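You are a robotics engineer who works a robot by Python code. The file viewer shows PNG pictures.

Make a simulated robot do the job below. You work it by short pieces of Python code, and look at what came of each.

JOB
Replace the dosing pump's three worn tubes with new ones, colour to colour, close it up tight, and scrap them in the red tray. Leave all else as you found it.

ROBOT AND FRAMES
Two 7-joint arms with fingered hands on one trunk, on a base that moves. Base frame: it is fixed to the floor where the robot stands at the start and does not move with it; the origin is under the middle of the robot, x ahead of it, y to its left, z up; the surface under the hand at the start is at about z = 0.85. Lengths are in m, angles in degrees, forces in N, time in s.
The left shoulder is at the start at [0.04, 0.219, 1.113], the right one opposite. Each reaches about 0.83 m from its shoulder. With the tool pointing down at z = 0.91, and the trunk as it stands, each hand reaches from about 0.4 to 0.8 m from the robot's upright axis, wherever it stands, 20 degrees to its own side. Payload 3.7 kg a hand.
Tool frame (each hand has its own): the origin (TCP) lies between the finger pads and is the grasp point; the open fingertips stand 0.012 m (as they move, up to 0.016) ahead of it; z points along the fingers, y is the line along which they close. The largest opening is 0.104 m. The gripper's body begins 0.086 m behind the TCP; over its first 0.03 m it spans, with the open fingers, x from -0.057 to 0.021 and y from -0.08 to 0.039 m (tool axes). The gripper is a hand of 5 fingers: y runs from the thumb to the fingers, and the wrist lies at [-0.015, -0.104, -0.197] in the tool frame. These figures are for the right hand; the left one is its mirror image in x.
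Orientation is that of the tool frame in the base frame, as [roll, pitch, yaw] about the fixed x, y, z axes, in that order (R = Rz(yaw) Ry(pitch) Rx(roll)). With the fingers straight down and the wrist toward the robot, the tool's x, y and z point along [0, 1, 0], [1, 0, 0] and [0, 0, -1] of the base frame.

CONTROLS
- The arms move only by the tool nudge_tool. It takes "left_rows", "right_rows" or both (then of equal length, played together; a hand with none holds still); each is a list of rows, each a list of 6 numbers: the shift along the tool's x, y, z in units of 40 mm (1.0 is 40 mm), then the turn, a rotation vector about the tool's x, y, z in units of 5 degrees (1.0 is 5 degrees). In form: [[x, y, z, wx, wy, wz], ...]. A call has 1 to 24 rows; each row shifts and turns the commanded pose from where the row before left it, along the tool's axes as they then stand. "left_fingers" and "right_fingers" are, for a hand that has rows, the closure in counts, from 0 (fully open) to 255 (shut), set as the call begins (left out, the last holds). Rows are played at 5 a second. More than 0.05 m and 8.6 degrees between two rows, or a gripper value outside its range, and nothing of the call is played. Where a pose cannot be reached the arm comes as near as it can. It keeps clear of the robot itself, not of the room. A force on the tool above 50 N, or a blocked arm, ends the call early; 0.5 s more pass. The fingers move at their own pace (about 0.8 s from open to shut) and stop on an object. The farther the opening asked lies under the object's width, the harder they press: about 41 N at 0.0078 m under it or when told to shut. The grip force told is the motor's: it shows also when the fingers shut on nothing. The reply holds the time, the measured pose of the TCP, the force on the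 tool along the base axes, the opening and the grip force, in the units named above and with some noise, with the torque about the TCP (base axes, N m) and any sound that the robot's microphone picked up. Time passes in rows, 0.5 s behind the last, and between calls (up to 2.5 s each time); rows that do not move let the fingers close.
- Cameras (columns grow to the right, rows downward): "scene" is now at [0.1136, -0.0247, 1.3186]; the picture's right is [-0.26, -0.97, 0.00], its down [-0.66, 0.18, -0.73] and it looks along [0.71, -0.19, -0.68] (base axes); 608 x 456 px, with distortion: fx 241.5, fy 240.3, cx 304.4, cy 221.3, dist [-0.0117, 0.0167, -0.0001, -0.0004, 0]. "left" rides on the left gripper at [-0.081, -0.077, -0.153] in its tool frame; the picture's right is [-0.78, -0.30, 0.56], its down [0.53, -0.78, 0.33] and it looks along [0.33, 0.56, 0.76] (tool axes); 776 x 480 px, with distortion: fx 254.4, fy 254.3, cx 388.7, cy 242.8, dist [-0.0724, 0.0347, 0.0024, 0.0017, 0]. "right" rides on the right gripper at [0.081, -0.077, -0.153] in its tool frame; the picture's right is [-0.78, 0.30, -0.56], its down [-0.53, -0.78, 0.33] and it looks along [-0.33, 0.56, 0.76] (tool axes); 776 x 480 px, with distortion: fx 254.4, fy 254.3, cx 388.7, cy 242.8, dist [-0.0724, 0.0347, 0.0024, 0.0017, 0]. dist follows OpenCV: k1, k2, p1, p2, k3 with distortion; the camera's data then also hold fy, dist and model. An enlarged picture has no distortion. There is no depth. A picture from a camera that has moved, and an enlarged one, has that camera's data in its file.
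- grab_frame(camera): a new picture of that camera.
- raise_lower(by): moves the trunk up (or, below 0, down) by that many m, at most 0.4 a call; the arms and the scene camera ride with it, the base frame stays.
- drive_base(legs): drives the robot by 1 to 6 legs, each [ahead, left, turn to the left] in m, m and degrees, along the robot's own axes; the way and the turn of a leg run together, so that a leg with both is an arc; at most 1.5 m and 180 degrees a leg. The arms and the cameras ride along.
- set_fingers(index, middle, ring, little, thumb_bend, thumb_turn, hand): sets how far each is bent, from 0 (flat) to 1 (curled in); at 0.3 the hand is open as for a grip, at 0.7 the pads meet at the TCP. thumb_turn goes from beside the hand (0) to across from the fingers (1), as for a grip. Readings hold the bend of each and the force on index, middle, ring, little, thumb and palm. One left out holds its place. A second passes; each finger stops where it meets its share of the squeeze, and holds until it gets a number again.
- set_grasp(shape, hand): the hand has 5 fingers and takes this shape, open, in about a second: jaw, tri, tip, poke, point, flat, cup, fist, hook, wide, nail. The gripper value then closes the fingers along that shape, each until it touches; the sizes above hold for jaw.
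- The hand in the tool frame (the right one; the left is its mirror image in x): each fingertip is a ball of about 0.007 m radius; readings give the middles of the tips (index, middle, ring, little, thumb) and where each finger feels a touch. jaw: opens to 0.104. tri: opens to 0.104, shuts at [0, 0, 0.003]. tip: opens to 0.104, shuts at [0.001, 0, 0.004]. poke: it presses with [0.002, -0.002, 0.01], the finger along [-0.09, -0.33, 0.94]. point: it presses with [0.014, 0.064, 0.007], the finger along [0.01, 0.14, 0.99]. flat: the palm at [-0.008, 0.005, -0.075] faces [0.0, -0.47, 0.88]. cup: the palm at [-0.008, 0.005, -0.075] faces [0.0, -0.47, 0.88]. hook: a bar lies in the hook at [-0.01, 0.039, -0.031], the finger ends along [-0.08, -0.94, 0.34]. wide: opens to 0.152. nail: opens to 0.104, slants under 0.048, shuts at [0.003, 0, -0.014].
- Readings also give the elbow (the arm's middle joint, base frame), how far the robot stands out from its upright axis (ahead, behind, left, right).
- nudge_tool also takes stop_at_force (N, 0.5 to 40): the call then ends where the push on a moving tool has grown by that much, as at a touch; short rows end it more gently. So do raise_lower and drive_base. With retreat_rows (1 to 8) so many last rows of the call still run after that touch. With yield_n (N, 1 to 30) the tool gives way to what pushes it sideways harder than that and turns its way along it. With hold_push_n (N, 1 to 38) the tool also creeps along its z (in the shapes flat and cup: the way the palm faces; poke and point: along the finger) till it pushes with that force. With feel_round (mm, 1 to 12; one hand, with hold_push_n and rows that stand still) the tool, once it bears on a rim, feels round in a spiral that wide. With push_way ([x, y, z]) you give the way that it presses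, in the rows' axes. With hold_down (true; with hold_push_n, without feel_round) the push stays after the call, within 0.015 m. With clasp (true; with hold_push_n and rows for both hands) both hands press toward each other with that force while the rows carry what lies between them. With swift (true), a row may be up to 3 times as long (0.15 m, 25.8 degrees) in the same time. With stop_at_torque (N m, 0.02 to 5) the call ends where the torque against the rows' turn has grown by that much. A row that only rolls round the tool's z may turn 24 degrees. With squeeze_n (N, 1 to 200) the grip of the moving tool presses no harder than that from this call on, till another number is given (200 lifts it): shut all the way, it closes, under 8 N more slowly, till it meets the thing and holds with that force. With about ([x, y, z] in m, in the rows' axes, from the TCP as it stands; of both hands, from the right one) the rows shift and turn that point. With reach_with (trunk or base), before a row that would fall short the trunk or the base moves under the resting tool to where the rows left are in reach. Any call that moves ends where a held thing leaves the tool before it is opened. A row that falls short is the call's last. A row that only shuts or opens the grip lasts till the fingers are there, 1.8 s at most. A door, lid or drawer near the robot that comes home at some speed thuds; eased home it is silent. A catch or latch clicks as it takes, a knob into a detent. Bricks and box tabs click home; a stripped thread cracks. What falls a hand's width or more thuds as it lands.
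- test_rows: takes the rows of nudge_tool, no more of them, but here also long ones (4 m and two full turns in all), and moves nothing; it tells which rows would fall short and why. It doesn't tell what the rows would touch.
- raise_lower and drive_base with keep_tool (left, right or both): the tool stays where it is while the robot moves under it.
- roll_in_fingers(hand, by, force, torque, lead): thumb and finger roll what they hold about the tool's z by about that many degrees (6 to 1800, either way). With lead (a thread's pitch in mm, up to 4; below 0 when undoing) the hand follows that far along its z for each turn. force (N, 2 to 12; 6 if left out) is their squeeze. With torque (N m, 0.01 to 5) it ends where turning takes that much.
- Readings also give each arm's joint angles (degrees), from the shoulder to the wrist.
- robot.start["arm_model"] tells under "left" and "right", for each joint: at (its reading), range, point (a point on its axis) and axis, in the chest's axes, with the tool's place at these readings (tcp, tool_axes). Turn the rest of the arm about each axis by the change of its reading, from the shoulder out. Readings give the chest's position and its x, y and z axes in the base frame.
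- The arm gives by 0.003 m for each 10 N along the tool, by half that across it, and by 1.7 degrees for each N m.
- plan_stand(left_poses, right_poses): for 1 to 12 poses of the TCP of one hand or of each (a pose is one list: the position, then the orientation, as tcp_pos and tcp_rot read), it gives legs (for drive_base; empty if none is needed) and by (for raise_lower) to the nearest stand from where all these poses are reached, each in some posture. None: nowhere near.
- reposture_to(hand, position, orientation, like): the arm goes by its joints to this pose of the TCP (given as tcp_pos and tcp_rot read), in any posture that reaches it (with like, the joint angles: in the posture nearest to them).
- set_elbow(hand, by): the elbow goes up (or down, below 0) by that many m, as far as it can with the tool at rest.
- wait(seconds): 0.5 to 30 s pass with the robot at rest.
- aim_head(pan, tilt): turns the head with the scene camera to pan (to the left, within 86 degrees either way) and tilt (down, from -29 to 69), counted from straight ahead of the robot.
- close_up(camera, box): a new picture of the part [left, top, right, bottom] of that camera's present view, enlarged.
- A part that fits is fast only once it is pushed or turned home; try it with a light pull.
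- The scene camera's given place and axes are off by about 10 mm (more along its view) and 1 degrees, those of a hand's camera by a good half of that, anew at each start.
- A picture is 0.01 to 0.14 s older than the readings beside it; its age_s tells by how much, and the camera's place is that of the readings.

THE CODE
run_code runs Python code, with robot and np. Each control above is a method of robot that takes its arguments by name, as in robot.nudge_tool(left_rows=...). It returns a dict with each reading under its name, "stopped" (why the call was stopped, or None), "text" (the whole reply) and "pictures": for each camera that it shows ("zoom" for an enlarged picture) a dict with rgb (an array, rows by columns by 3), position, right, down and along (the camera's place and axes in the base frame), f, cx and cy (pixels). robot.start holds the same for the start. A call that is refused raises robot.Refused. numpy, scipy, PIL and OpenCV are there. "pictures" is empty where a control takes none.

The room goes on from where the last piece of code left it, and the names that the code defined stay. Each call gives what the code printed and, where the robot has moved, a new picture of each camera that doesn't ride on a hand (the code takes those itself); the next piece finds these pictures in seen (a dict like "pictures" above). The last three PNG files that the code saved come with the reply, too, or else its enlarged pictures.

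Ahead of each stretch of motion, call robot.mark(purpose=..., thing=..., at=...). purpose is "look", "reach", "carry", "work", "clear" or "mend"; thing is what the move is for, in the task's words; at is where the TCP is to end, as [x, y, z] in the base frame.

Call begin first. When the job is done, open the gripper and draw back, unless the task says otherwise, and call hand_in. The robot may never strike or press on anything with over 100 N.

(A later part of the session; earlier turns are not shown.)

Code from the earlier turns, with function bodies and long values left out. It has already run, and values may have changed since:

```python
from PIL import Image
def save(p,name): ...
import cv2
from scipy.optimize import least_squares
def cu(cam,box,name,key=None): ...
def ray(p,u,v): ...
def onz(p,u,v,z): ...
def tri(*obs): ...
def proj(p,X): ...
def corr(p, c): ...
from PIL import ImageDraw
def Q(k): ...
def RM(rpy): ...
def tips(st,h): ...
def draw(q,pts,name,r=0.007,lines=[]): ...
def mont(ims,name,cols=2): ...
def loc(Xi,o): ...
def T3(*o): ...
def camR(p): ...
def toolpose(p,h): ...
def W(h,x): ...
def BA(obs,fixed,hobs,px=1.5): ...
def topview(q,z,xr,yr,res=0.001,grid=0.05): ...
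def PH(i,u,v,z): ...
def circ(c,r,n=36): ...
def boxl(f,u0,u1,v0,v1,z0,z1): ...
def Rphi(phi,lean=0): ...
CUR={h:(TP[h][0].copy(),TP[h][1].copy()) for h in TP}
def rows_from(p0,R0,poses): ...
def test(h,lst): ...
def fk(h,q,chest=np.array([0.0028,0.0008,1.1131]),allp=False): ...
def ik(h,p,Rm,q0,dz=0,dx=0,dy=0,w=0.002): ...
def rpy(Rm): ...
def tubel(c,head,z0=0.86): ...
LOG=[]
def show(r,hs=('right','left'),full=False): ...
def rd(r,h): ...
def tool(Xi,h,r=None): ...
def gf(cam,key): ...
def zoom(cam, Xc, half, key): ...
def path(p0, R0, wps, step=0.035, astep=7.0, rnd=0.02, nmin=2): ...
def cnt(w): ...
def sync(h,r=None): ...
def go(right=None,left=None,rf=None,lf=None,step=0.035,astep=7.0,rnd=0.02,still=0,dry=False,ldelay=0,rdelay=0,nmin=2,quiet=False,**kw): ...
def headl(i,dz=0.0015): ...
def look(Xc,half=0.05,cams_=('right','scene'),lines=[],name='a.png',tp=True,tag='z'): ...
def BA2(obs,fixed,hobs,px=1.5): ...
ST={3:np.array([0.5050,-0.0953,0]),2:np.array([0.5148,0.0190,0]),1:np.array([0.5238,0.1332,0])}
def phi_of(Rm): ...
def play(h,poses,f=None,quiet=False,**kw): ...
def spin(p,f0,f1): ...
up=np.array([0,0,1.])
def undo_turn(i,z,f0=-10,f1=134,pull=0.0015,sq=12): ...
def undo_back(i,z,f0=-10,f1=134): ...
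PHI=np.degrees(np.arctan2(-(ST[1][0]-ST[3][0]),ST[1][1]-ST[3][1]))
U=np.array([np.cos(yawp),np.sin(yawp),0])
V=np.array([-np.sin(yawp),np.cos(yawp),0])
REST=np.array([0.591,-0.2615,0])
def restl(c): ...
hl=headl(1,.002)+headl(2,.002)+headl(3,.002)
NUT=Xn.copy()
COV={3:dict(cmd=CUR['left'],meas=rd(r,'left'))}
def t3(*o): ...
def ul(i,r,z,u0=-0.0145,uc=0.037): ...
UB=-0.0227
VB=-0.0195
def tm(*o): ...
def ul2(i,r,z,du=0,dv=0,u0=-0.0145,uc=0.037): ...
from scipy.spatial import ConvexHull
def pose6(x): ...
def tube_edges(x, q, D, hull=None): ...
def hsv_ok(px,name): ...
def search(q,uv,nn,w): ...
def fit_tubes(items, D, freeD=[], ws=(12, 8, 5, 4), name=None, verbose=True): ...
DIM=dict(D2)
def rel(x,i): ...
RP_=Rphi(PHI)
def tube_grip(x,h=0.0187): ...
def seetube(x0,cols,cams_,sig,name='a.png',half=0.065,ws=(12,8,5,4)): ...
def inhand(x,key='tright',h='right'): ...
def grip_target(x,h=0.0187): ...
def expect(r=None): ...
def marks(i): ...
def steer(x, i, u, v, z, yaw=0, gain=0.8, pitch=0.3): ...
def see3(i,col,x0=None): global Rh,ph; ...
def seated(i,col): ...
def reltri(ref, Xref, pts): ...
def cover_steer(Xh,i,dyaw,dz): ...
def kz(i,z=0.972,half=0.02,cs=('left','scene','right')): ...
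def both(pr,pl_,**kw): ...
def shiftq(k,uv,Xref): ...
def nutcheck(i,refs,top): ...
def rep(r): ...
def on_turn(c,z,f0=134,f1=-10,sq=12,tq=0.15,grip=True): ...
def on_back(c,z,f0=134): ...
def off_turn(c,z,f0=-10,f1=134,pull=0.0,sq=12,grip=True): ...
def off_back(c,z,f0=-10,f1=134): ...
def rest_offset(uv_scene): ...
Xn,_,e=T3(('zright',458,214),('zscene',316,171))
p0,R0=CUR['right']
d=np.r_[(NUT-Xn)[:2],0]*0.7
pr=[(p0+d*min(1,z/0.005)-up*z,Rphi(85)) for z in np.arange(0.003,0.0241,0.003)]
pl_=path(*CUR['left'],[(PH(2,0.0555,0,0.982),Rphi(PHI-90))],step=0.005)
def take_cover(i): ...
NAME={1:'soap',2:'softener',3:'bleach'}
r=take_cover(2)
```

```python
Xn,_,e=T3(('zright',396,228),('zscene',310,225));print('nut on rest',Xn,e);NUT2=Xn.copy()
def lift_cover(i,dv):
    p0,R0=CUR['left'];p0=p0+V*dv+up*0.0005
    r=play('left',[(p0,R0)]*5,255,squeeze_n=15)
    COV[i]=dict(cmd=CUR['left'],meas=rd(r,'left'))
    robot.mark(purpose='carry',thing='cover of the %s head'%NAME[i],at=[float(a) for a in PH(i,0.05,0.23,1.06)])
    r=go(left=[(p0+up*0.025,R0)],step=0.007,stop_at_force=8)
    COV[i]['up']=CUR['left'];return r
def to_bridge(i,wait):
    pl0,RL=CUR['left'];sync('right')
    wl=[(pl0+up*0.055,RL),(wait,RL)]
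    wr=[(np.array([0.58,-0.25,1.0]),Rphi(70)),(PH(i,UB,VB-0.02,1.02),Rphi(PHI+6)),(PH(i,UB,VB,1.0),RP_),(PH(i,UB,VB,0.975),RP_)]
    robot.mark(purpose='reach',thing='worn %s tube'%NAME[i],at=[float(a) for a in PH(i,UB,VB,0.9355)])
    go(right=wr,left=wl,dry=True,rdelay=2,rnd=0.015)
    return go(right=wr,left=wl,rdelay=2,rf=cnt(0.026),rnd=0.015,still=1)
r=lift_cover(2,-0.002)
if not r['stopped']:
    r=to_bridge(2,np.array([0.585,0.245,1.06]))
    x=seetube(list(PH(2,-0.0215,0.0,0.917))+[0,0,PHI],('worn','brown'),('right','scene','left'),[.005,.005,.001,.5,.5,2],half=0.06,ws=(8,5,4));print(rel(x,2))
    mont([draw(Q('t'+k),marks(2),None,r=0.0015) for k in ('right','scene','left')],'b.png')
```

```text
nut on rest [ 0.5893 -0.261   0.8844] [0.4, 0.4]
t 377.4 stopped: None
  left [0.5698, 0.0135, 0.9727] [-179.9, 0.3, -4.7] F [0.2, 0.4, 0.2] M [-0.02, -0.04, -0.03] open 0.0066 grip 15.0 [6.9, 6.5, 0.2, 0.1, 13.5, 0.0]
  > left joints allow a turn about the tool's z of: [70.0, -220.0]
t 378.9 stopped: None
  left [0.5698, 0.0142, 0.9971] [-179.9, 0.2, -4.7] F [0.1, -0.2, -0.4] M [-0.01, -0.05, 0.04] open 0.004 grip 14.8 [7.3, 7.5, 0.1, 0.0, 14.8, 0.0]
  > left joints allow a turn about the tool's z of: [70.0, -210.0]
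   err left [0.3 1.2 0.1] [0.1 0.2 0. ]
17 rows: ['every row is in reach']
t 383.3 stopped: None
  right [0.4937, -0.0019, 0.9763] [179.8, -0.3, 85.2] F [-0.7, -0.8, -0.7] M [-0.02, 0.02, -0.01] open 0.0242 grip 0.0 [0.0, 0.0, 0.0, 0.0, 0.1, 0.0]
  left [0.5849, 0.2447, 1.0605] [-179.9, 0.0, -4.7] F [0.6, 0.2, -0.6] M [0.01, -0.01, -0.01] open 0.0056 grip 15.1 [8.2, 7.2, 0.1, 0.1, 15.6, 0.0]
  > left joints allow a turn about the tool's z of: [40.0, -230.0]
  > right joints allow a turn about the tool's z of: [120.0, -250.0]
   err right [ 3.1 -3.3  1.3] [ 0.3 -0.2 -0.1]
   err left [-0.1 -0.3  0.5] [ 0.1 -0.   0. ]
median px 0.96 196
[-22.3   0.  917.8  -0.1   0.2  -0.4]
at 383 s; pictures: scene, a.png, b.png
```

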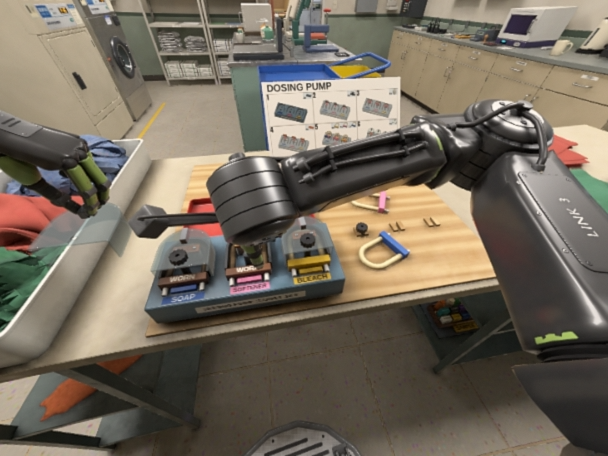

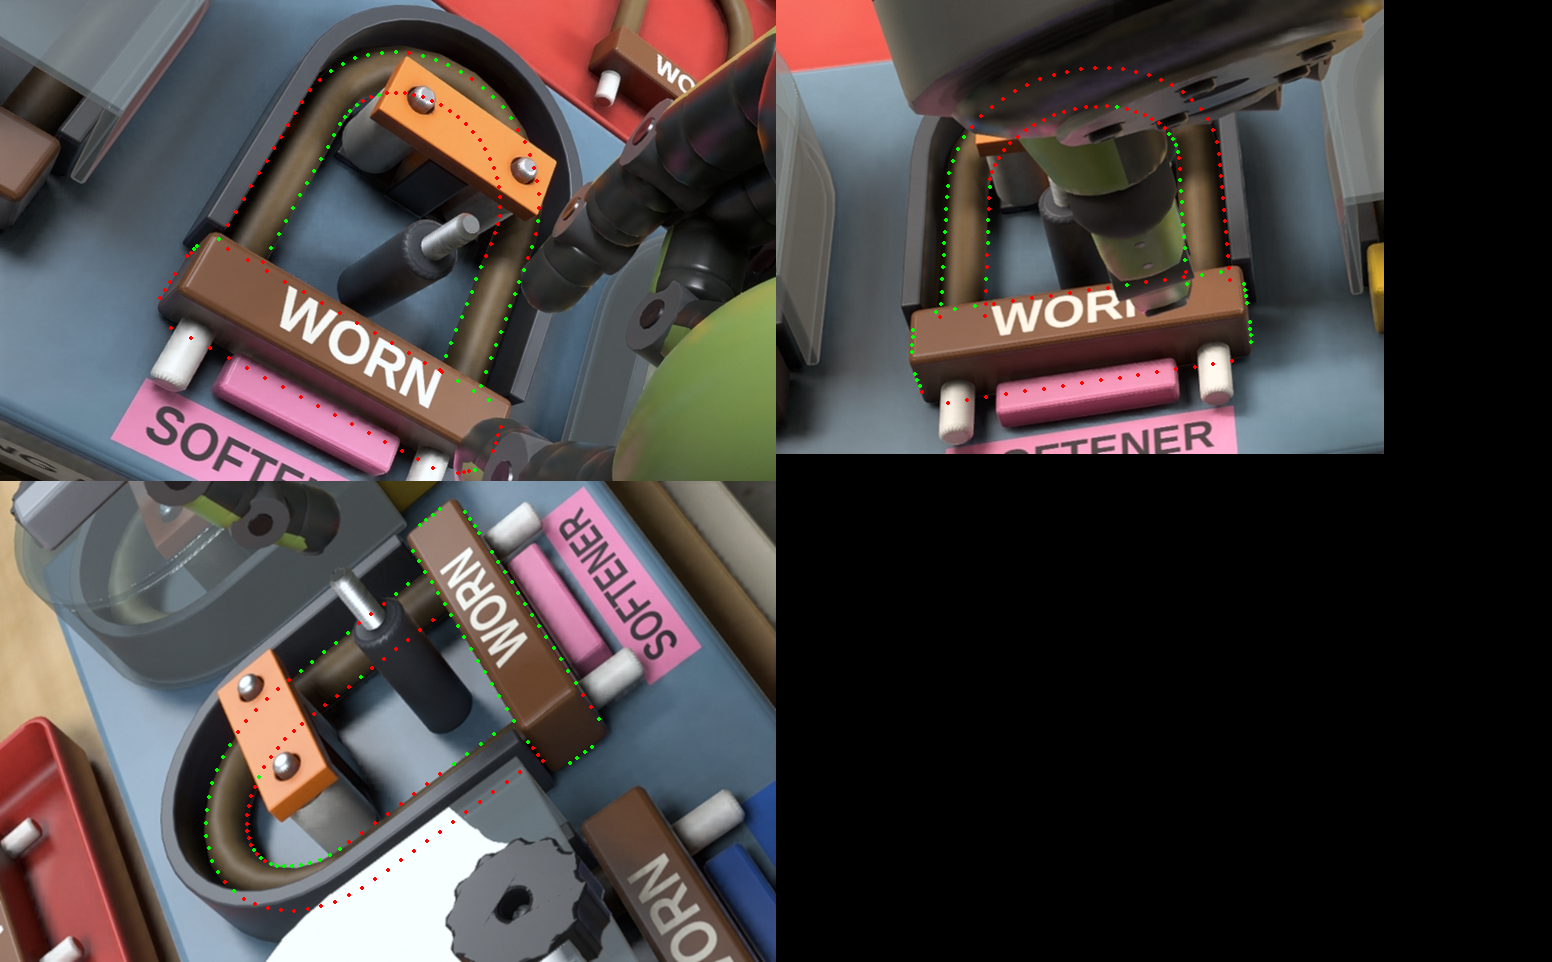

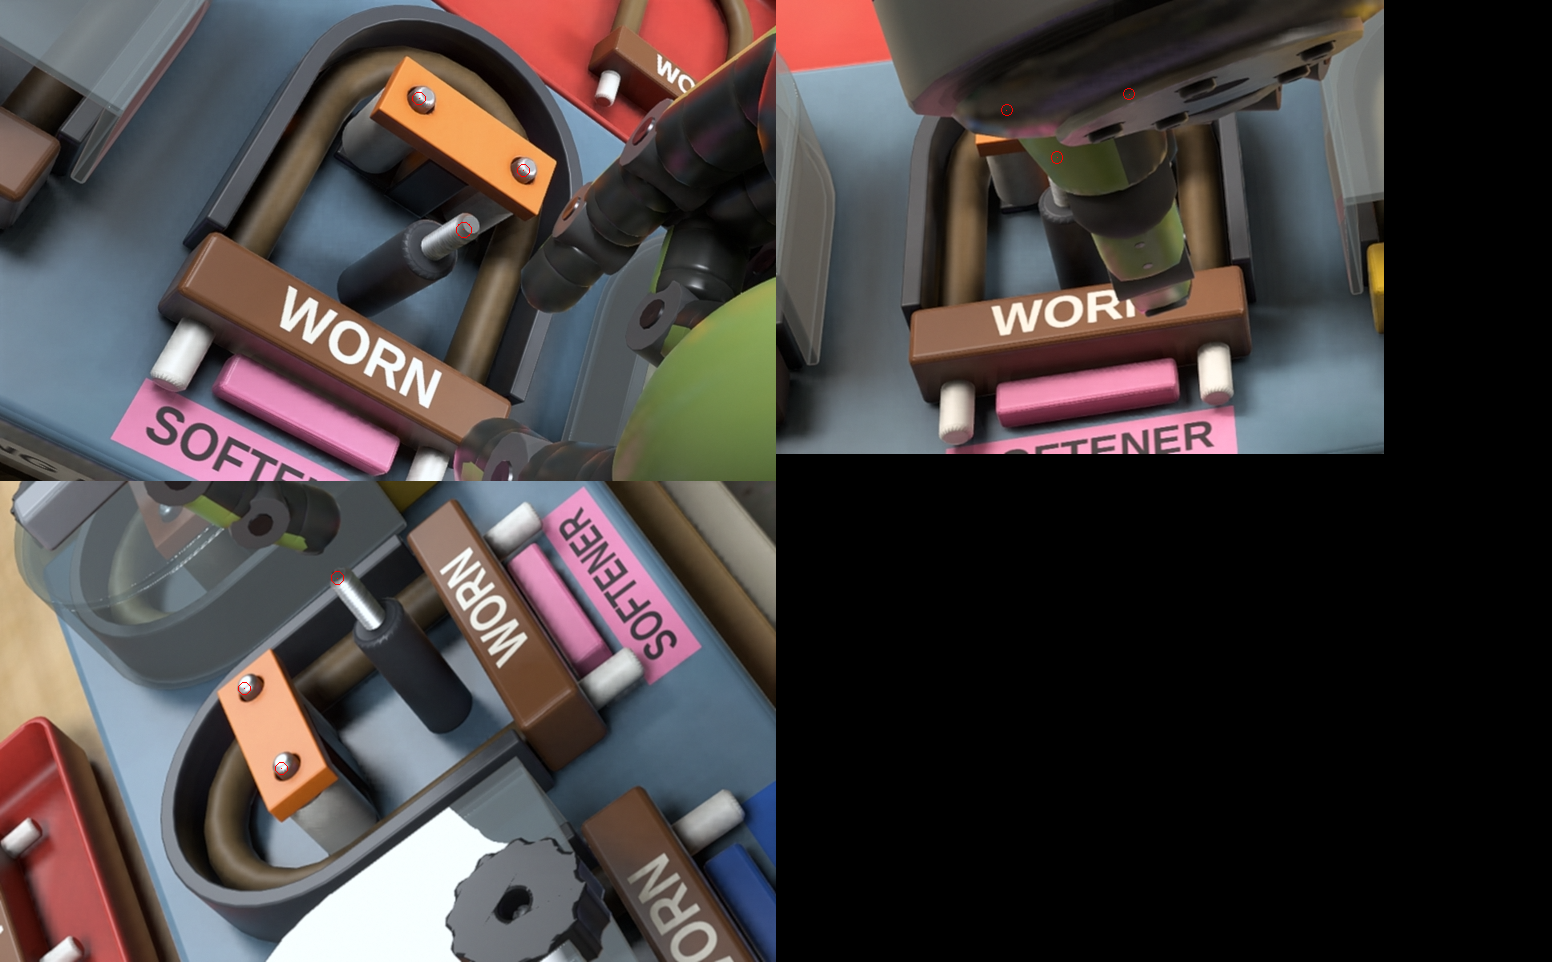

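```python
PL=dict(u=0.0365,a=0.0085,b=0.024,zt=0.9462,t=0.005)
def plate_edges(i,q,D,hull=None):
    cs=np.array([PH(i,D['u']+sx*D['a'],sy*D['b'],z) for sx in(-1,1) for sy in(-1,1) for z in (D['zt']-D['t'],D['zt'])])
    uvc=proj(q,cs)
    if hull is None: hull=ConvexHull(uvc).vertices
    mid=uvc.mean(0);A=[];N=[]
    for a,b in zip(hull,np.roll(hull,-1)):
        n={2:12,4:8,1:2}.get(a^b,2);d=uvc[b]-uvc[a];nn=np.array([d[1],-d[0]])/np.linalg.norm(d)
        if nn@(uvc[a]-mid)<0: nn=-nn
        for s_ in np.linspace(0.15,0.85,n): A.append(uvc[a]+d*s_);N.append(nn)
    return np.array(A),np.array(N),hull
def is_orange(px):
    h,s_,v=cv2.cvtColor(np.clip(px,0,255).astype(np.uint8).reshape(-1,1,3),cv2.COLOR_RGB2HSV).reshape(-1,3).T.astype(float)
    return (h>3)&(h<19)&(s_>95)&(v>110)
def reg_plate(i,qs,freeD=[],ws=(10,6,4),name=None):
    D=dict(PL);sh=np.zeros((len(qs),2))
    def moved(q,s2):
        d=PH(i,0.0365,0,0.945)-q['position'];d/=np.linalg.norm(d);e1=np.cross(d,up);e1/=np.linalg.norm(e1);e2=np.cross(d,e1)
        q=dict(q);q['position']=q['position']+e1*s2[0]+e2*s2[1];return q
    for w in ws:
        M=[]
        for q,s2 in zip(qs,sh):
            search(q,np.zeros((1,2)),np.array([[1.,0]]),4);qq=moved(q,s2);uv,nn,hull=plate_edges(i,qq,D);tg,ok,px=search(qq,uv,nn,w);M.append((tg,nn,ok&is_orange(px),hull))
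        def res(z):
            Dd=dict(D);Dd.update(dict(zip(freeD,z[2*len(qs):])));r=[z[:2*len(qs)]/0.001]
            for k,(q,(tg,nn,ok,hull)) in enumerate(zip(qs,M)): r.append(((plate_edges(i,moved(q,z[2*k:2*k+2]),Dd,hull)[0]-tg)*nn).sum(1)[ok])
            return np.concatenate(r)
        s=least_squares(res,np.r_[sh.ravel(),[D[k] for k in freeD]],loss='cauchy',f_scale=max(1.2,w/4),x_scale=0.001,max_nfev=20)
        sh=s.x[:2*len(qs)].reshape(-1,2);D.update(dict(zip(freeD,s.x[2*len(qs):])))
    out=[moved(q,s2) for q,s2 in zip(qs,sh)]
    if name:
        ims=[]
        for q,(tg,nn,ok,hull) in zip(out,M):
            im=Image.fromarray(q['rgb']).copy();d=ImageDraw.Draw(im)
            for a,o in zip(plate_edges(i,q,D,hull)[0],ok): d.ellipse([a[0]-1.5,a[1]-1.5,a[0]+1.5,a[1]+1.5],fill=(0,255,0) if o else (255,0,0))
            ims.append(im)
        mont(ims,name)
    print('plate shifts mm',np.round(sh*1000,1).tolist(),[int(m[2].sum()) for m in M])
    return out,D
qs,D=reg_plate(3,[Q('o3'+k) for k in ('right','scene','left')],freeD=['a','b','t']);print(D)
qs,D=reg_plate(2,[Q('t'+k) for k in ('right','left')],freeD=['a','b','t'],name='a.png');print(D)
```

```text
plate shifts mm [[-0.5, 0.7], [0.8, 2.3], [0.5, -1.2]] [44, 44, 11]
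{'u': 0.0365, 'a': np.float64(0.008445927425360206), 'b': np.float64(0.023858346539286066), 'zt': 0.9462, 't': np.float64(0.0011612977158621102)}
plate shifts mm [[0.2, 3.1], [-0.5, 2.0]] [39, 42]
{'u': 0.0365, 'a': np.float64(0.008158636557309615), 'b': np.float64(0.024073948174501186), 'zt': 0.9462, 't': np.float64(0.004900357304579204)}
at 383 s; pictures: a.png
```

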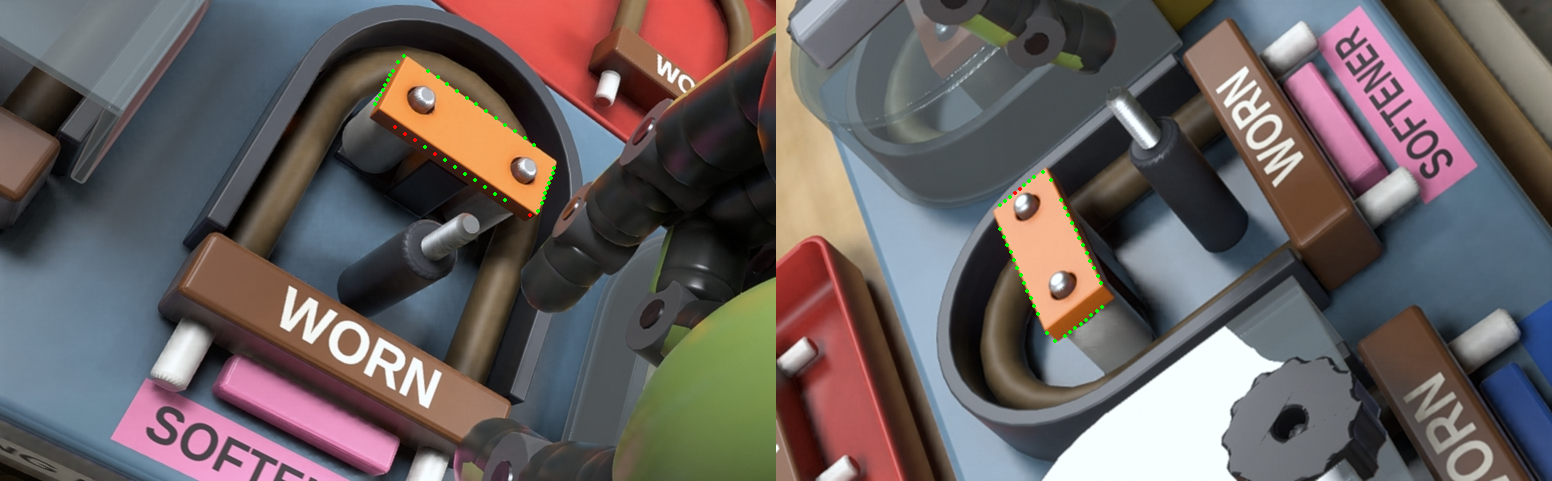

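```python
def plate_edges(i,q,D,hull=None):
    c=lambda sx,sy,z:PH(i,D['u']+sx*D['a'],sy*D['b'],z)
    zt=D['zt'];zl=zt-D['t'] if q['cam']=='left' else zt
    segs=[(c(-1,-1,zt),c(-1,1,zt),12),(c(1,-1,zt),c(1,1,zt),12),(c(-1,-1,zt),c(1,-1,zt),8),(c(-1,1,zl),c(1,1,zl),8)]
    mid=proj(q,PH(i,D['u'],0,zt))[0];A=[];N=[]
    for a,b,n in segs:
        a,b=proj(q,np.array([a,b]));d=b-a;nn=np.array([d[1],-d[0]])/np.linalg.norm(d)
        if nn@(a-mid)<0: nn=-nn
        for s_ in np.linspace(0.15,0.85,n): A.append(a+d*s_);N.append(nn)
    return np.array(A),np.array(N),None
PL.update(a=0.0083,zt=0.947)
qs,D=reg_plate(3,[Q('o3'+k) for k in ('right','scene','left')],freeD=['a','b','t','zt'],name='b.png');print(D)
qs,D=reg_plate(2,[Q('t'+k) for k in ('right','left')],freeD=['a','b','t','zt'],name='a.png');print(D)
```

```text
plate shifts mm [[-0.5, -0.8], [0.8, 0.6], [0.9, -1.4]] [40, 40, 12]
{'u': 0.0365, 'a': np.float64(0.008865484383940027), 'b': np.float64(0.023800338415097377), 'zt': np.float64(0.9480511274013388), 't': np.float64(0.002658089446342232)}
plate shifts mm [[0.3, 0.5], [-1.1, -0.4]] [40, 38]
{'u': 0.0365, 'a': np.float64(0.008783140845551402), 'b': np.float64(0.02424211107825664), 'zt': np.float64(0.9491818815575332), 't': np.float64(0.004635484586864942)}
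at 383 s; pictures: b.png, a.png
```

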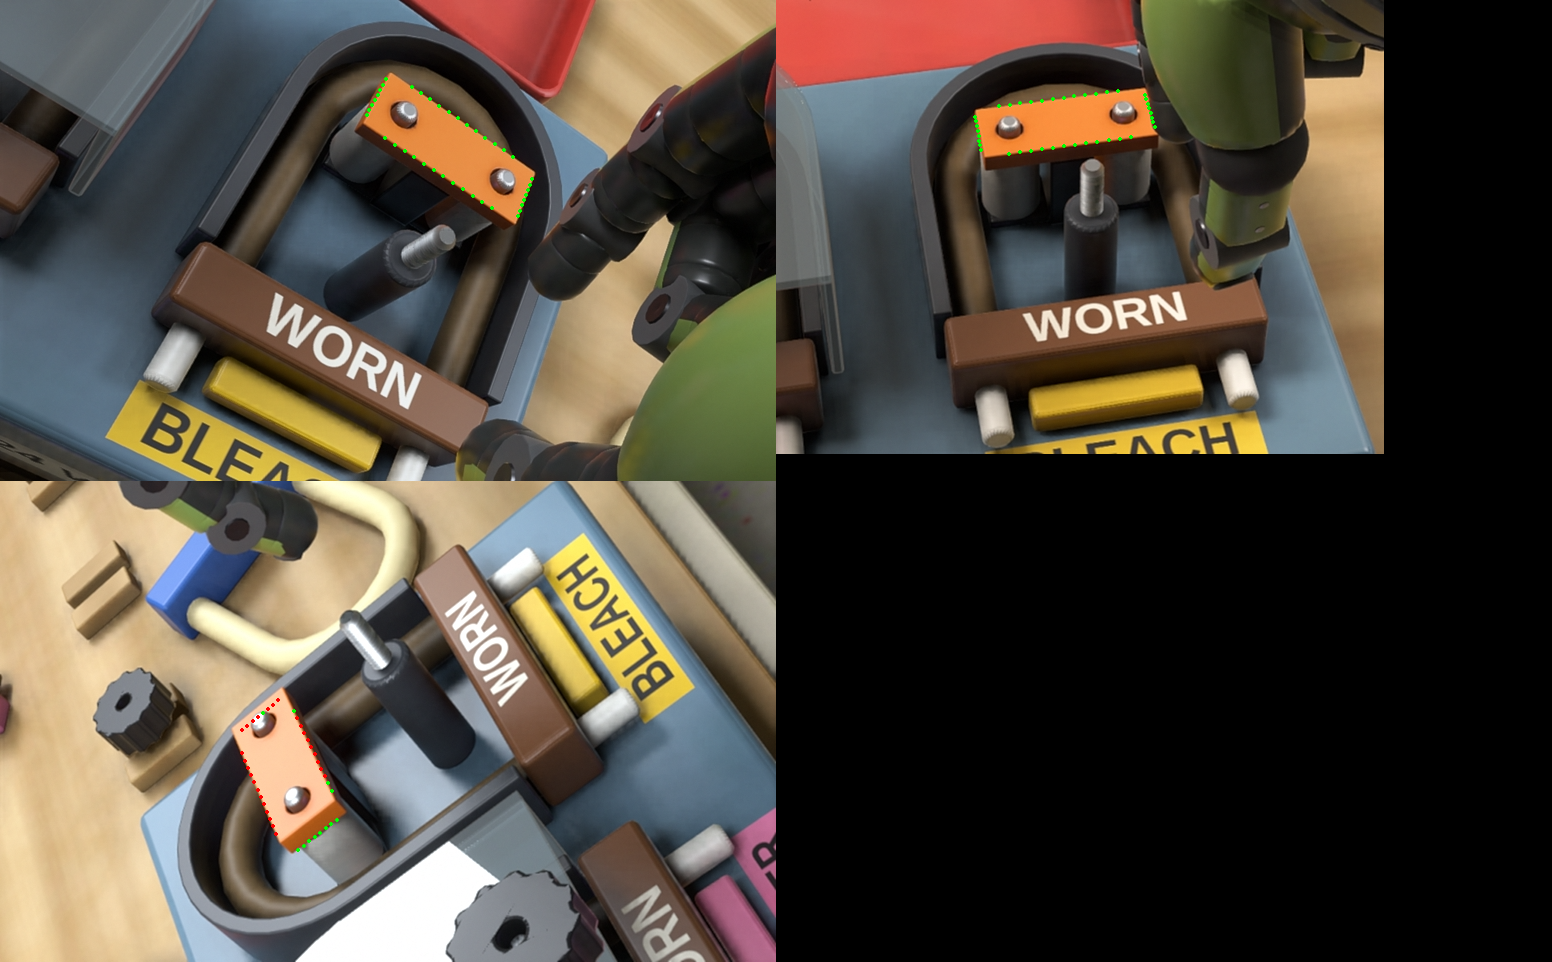

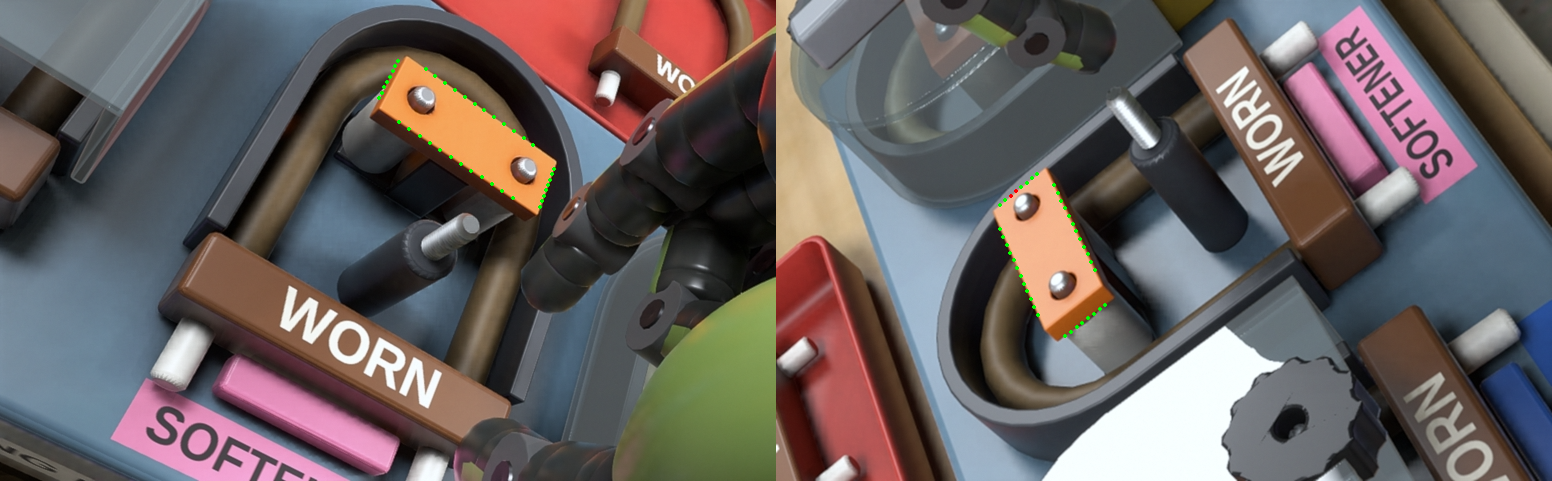

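```python
PL.update(a=0.0087,b=0.0238,zt=0.948,t=0.005)
def is_orange(px):
    h,s_,v=cv2.cvtColor(np.clip(px,0,255).astype(np.uint8).reshape(-1,1,3),cv2.COLOR_RGB2HSV).reshape(-1,3).T.astype(float)
    return (h>3)&(h<19)&(s_>80)&(v>100)
def plate_edges(i,q,D,hull=None):
    c=lambda sx,sy,z:PH(i,D['u']+sx*D['a'],sy*D['b'],z)
    zt=D['zt'];zl=zt-D['t'] if q['cam']!='scene' else zt
    segs=[(c(-1,-1,zt),c(-1,1,zt),12),(c(1,-1,zt),c(1,1,zt),12),(c(-1,-1,zt),c(1,-1,zt),8),(c(-1,1,zl),c(1,1,zl),6)]
    mid=proj(q,PH(i,D['u'],0,zt))[0];A=[];N=[]
    for a,b,n in segs:
        a,b=proj(q,np.array([a,b]));d=b-a;nn=np.array([d[1],-d[0]])/np.linalg.norm(d)
        if nn@(a-mid)<0: nn=-nn
        for s_ in np.linspace(0.15,0.85,n): A.append(a+d*s_);N.append(nn)
    return np.array(A),np.array(N),None
def gap(i,cols,x0,cs=('right','left'),sig=[.005,.005,.003,3,3,3],ws=(10,6,4)):
    for c in cs: zoom(c,PH(i,0.02,0,max(0.935,x0[2]+0.008)),0.058,'t'+c)
    qs,_=reg_plate(i,[Q('t'+k) for k in cs],name='b.png')
    xs,_=fit_tubes([dict(x=list(x0),views=qs,cols=cols,sig=sig)],DIM,name='a.png',ws=ws)
    x=xs[0];p,Rm=pose6(x);lc=loc(p+Rm@[DIM['Lc'],0,DIM['h']],ST[i])*1000
    print('bridge',rel(x,i),'loop centre',lc.round(1));return x
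x=gap(2,('worn','brown'),x,sig=[.005,.005,.001,.5,.5,2])
sync('right');UB=-0.0215
r=go(right=[(PH(2,UB,VB,0.955),RP_)],step=0.012)
sync('right')
r=go(right=[(PH(2,UB,VB,0.9358),RP_)],step=0.006,stop_at_force=2.5)
print(loc(rd(r,'right')[0],ST[2]))
look(PH(2,-0.02,-0.01,0.935),0.04,cams_=('right','left'),lines=[],name='c.png')
```

```text
plate shifts mm [[-0.1, 1.4], [-1.2, 0.7]] [38, 37]
median px 0.85 169
bridge [-21.4   0.4 917.1  -0.3   0.3  -0.3] loop centre [ 35.6   0.1 923.3]
t 384.6 stopped: None
  right [0.4897, 0.0024, 0.9543] [-180.0, 0.1, 85.3] F [0.1, 0.2, -1.0] M [0.03, 0.0, -0.01] open 0.0242 grip 0.1 [0.1, 0.0, 0.0, 0.0, 0.0, 0.1]
  > right joints allow a turn about the tool's z of: [110.0, -250.0]
   err right [-2.1  1.1 -0.7] [-0.1  0.   0. ]
t 385.9 stopped: None
  right [0.4923, 0.0019, 0.9363] [-180.0, 0.0, 85.3] F [0.9, -0.6, 0.2] M [0.0, 0.0, 0.02] open 0.0242 grip 0.0 [0.1, 0.0, 0.0, 0.1, 0.0, 0.0]
  > right joints allow a turn about the tool's z of: [80.0, -250.0]
   err right [0.5 0.6 0.5] [0. 0. 0.]
[-0.021  -0.0189  0.9363]
at 386 s; pictures: scene, b.png, a.png, c.png
```

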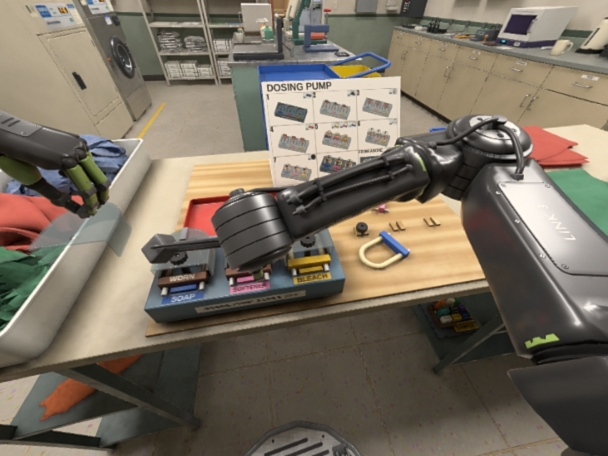

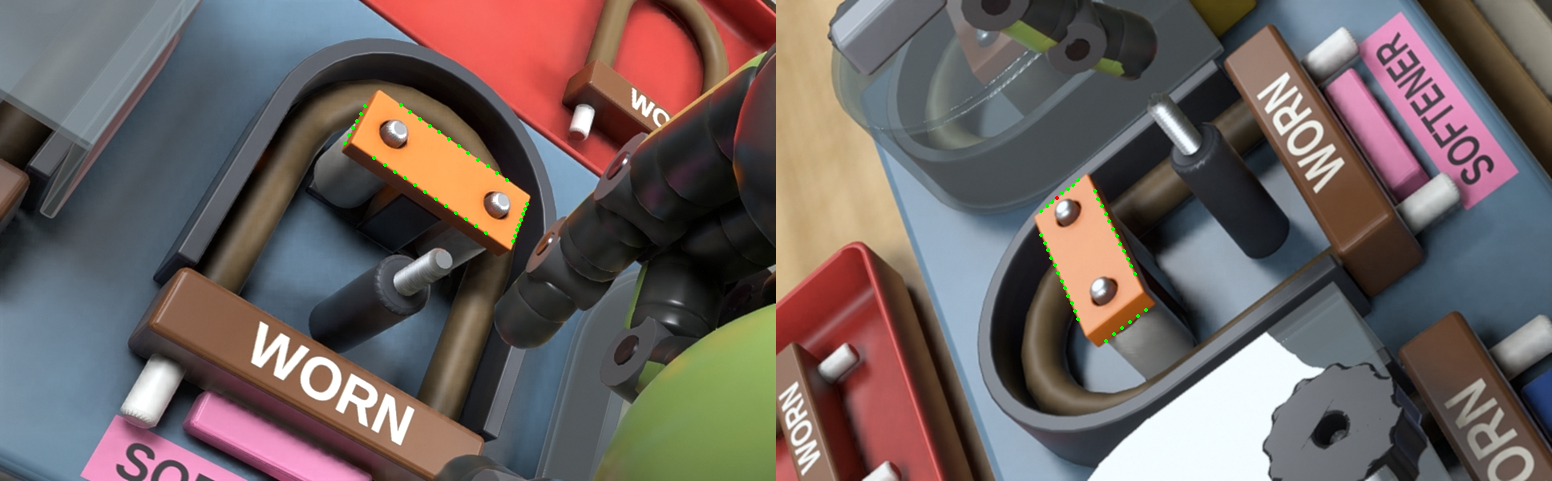

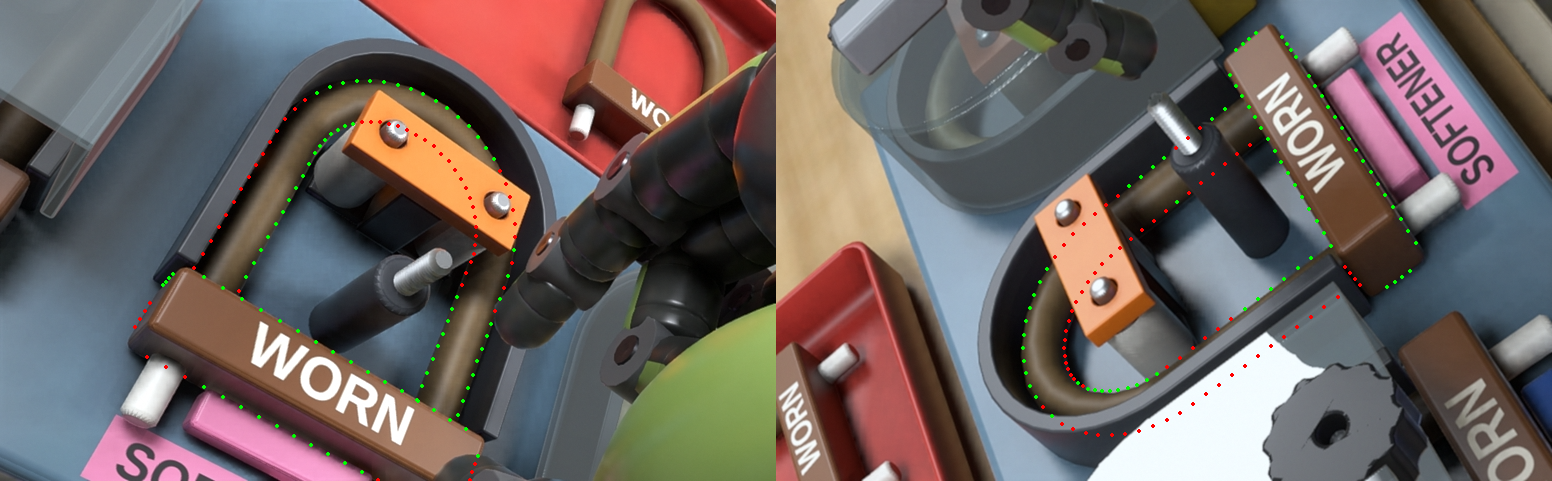

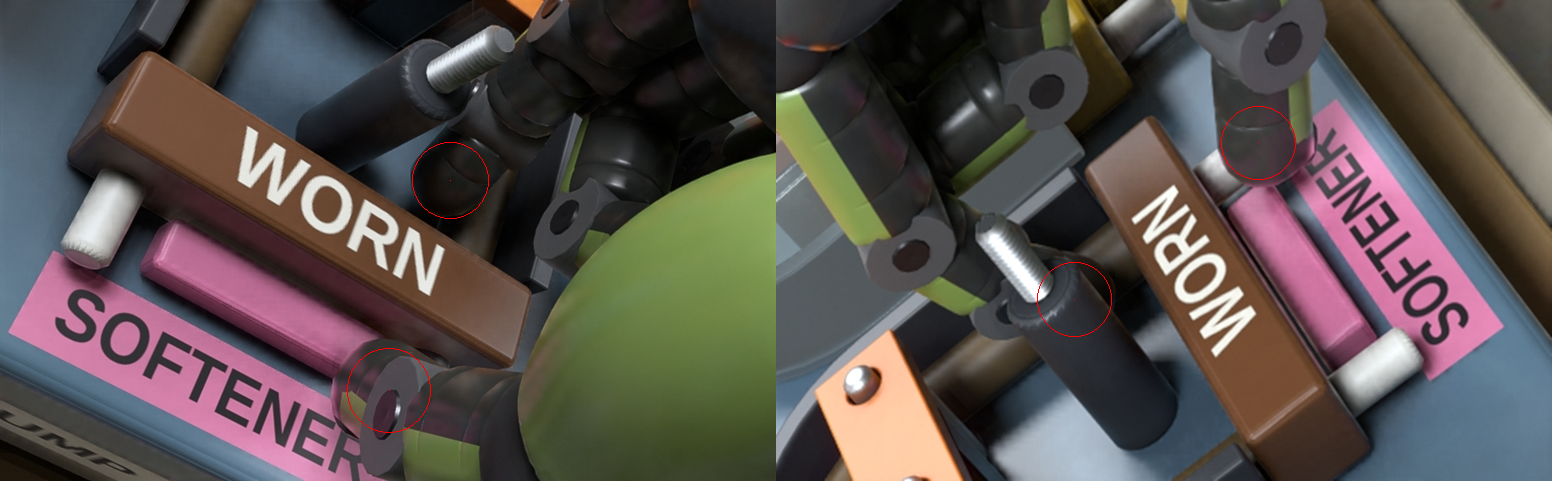

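```python
r=play('right',[CUR['right']]*3,255,squeeze_n=22);print(r['right_fingertips'])
robot.mark(purpose='carry',thing='worn softener tube',at=[float(a) for a in PH(3,0.173,0.097,0.882)])
p0,R0=CUR['right']
r=play('right',[(p0+U*a+up*z,R0) for a,z in [(0.001,0.002),(0.002,0.005),(0.002,0.008),(0.002,0.009),(0.002,0.009),(0.002,0.009)]],stop_at_force=8);print(r.get('right_mean force'))
x0=x.copy();x0[2]+=0.009;x0[:3]+=U*0.001
x=gap(2,('worn','brown'),x0)
```

```text
t 387.6 stopped: None
  right [0.4923, 0.0019, 0.9367] [-180.0, 0.0, 85.3] F [0.3, -0.7, 1.4] M [0.01, -0.03, 0.0] open 0.0089 grip 13.5 [12.5, 0.0, 0.0, 0.1, 13.2, 0.0]
  > right joints allow a turn about the tool's z of: [80.0, -250.0]
[[0.0014, 0.0104, 0.0045], [-0.0086, -0.0029, -0.0534], [-0.0251, -0.0063, -0.061], [-0.0372, -0.0069, -0.067], [0.0001, -0.0141, 0.003]]
t 388.6 stopped: stopped in row 2 (right hand): the force on the tool changed by as much as was asked; the commanded pose now lies on the row's line, as far along as the tool got
  right [0.4923, 0.0018, 0.9376] [180.0, 0.1, 85.1] F [1.2, 1.2, 1.6] M [0.05, -0.03, 0.02] open 0.0072 grip 21.8 [19.5, 0.0, 0.1, 0.0, 20.2, 0.1]
  > right joints allow a turn about the tool's z of: [80.0, -250.0]
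  > stopped in row 2 (right hand): the force on the tool changed by as much as was asked; the commanded pose now lies on the row's line, as far along as the tool got
None
plate shifts mm [[0.7, 0.7], [-1.0, 0.6]] [36, 37]
median px 0.59 71
bridge [-21.6   0.1 928.3  -2.5  -0.5   0.5] loop centre [ 35.3   0.9 935.2]
at 389 s; pictures: scene, b.png, a.png
```

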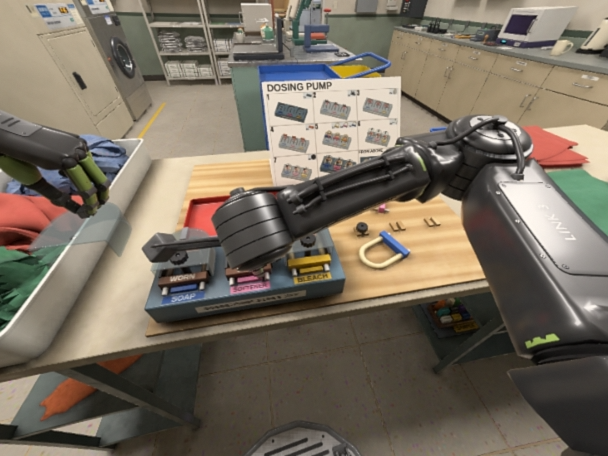

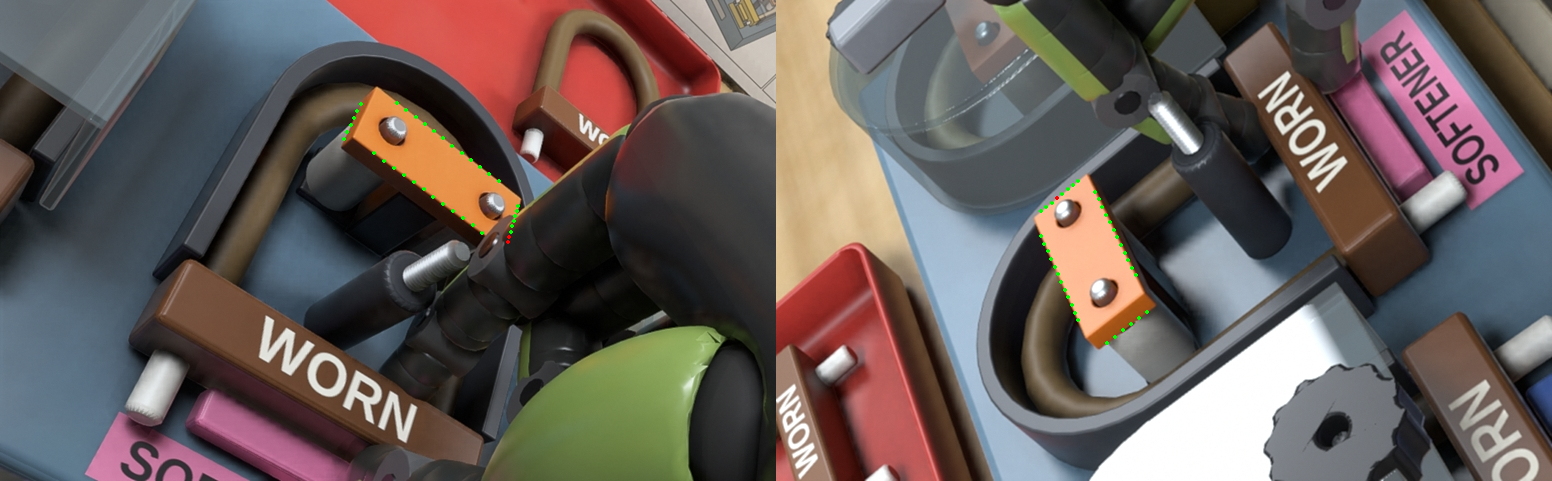

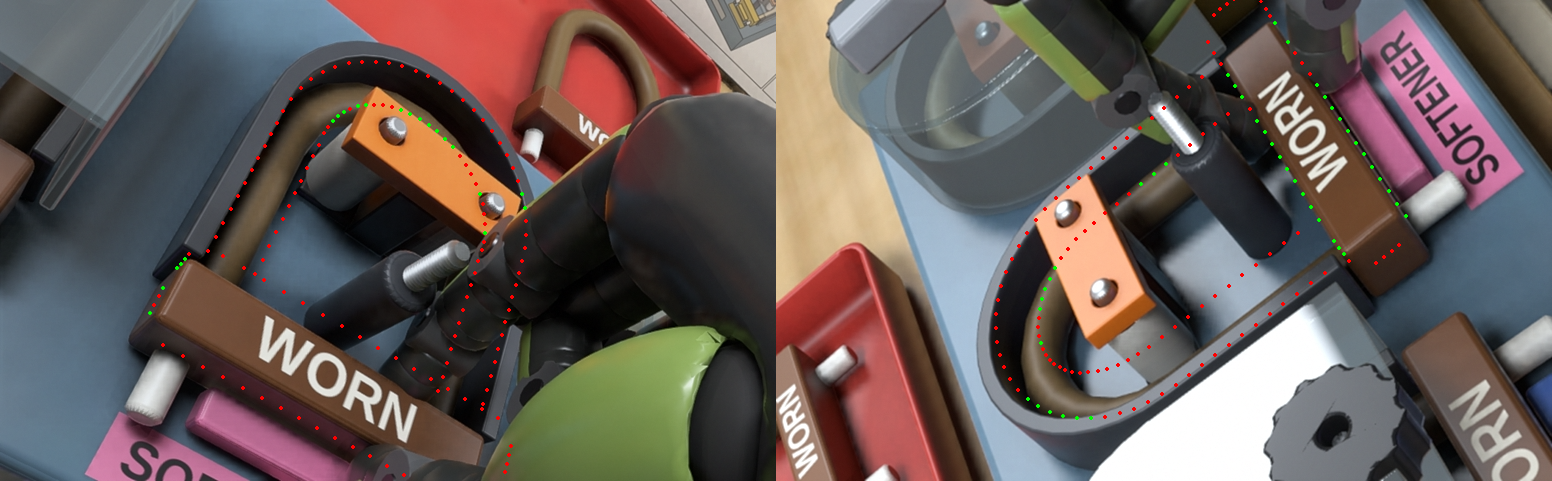

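```python
print('\n'.join(l for l in LOG[-1]['text'].split('\n') if l.startswith('right')))
look(PH(2,-0.02,-0.018,0.935),0.025,cams_=('right','left','scene'),lines=[],name='c.png',tp=False)
x=gap(2,('worn','brown'),list(PH(2,-0.0215,0.0,0.9175))+[0,0,PHI],sig=[.005,.005,.002,1.5,1.5,2])
```

```text
right_tcp_pos: [0.4923, 0.0018, 0.9376]
right_tcp_rot: [180.0, 0.1, 85.1]
right_contact_force: [1.2, 1.2, 1.6]
right_moment: [0.05, -0.03, 0.02]
right_opening: 0.0072
right_grasp_force: 21.8
right_shape: tip
right_bend: [0.65, 0.99, 1.0, 1.0, 0.66, 1.0]
right_finger forces: [19.5, 0.0, 0.1, 0.0, 20.2, 0.1]
right_fingertips: [[0.0014, 0.0113, 0.0053], [-0.0077, -0.0018, -0.057], [-0.0257, -0.0042, -0.0647], [-0.037, -0.0061, -0.0695], [0.0002, -0.0129, 0.0025]]
right_touch: [[0.001, 0.0067, 0.0038], -, -, -, [-0.0001, -0.0085, 0.0035]]
right_joint angles: [98.3, 21.9, -92.2, 124.6, 61.3, -97.4, 105.9]
right_elbow: [0.4262, -0.296, 1.1519]
right joints allow a turn about the tool's z of: [80.0, -250.0]
plate shifts mm [[0.6, 0.7], [-1.0, 0.6]] [35, 37]
median px 0.58 132
bridge [-21.3   0.4 917.7  -0.3   0.7   0.2] loop centre [ 35.7   0.7 923.5]
at 389 s; pictures: c.png, b.png, a.png
```

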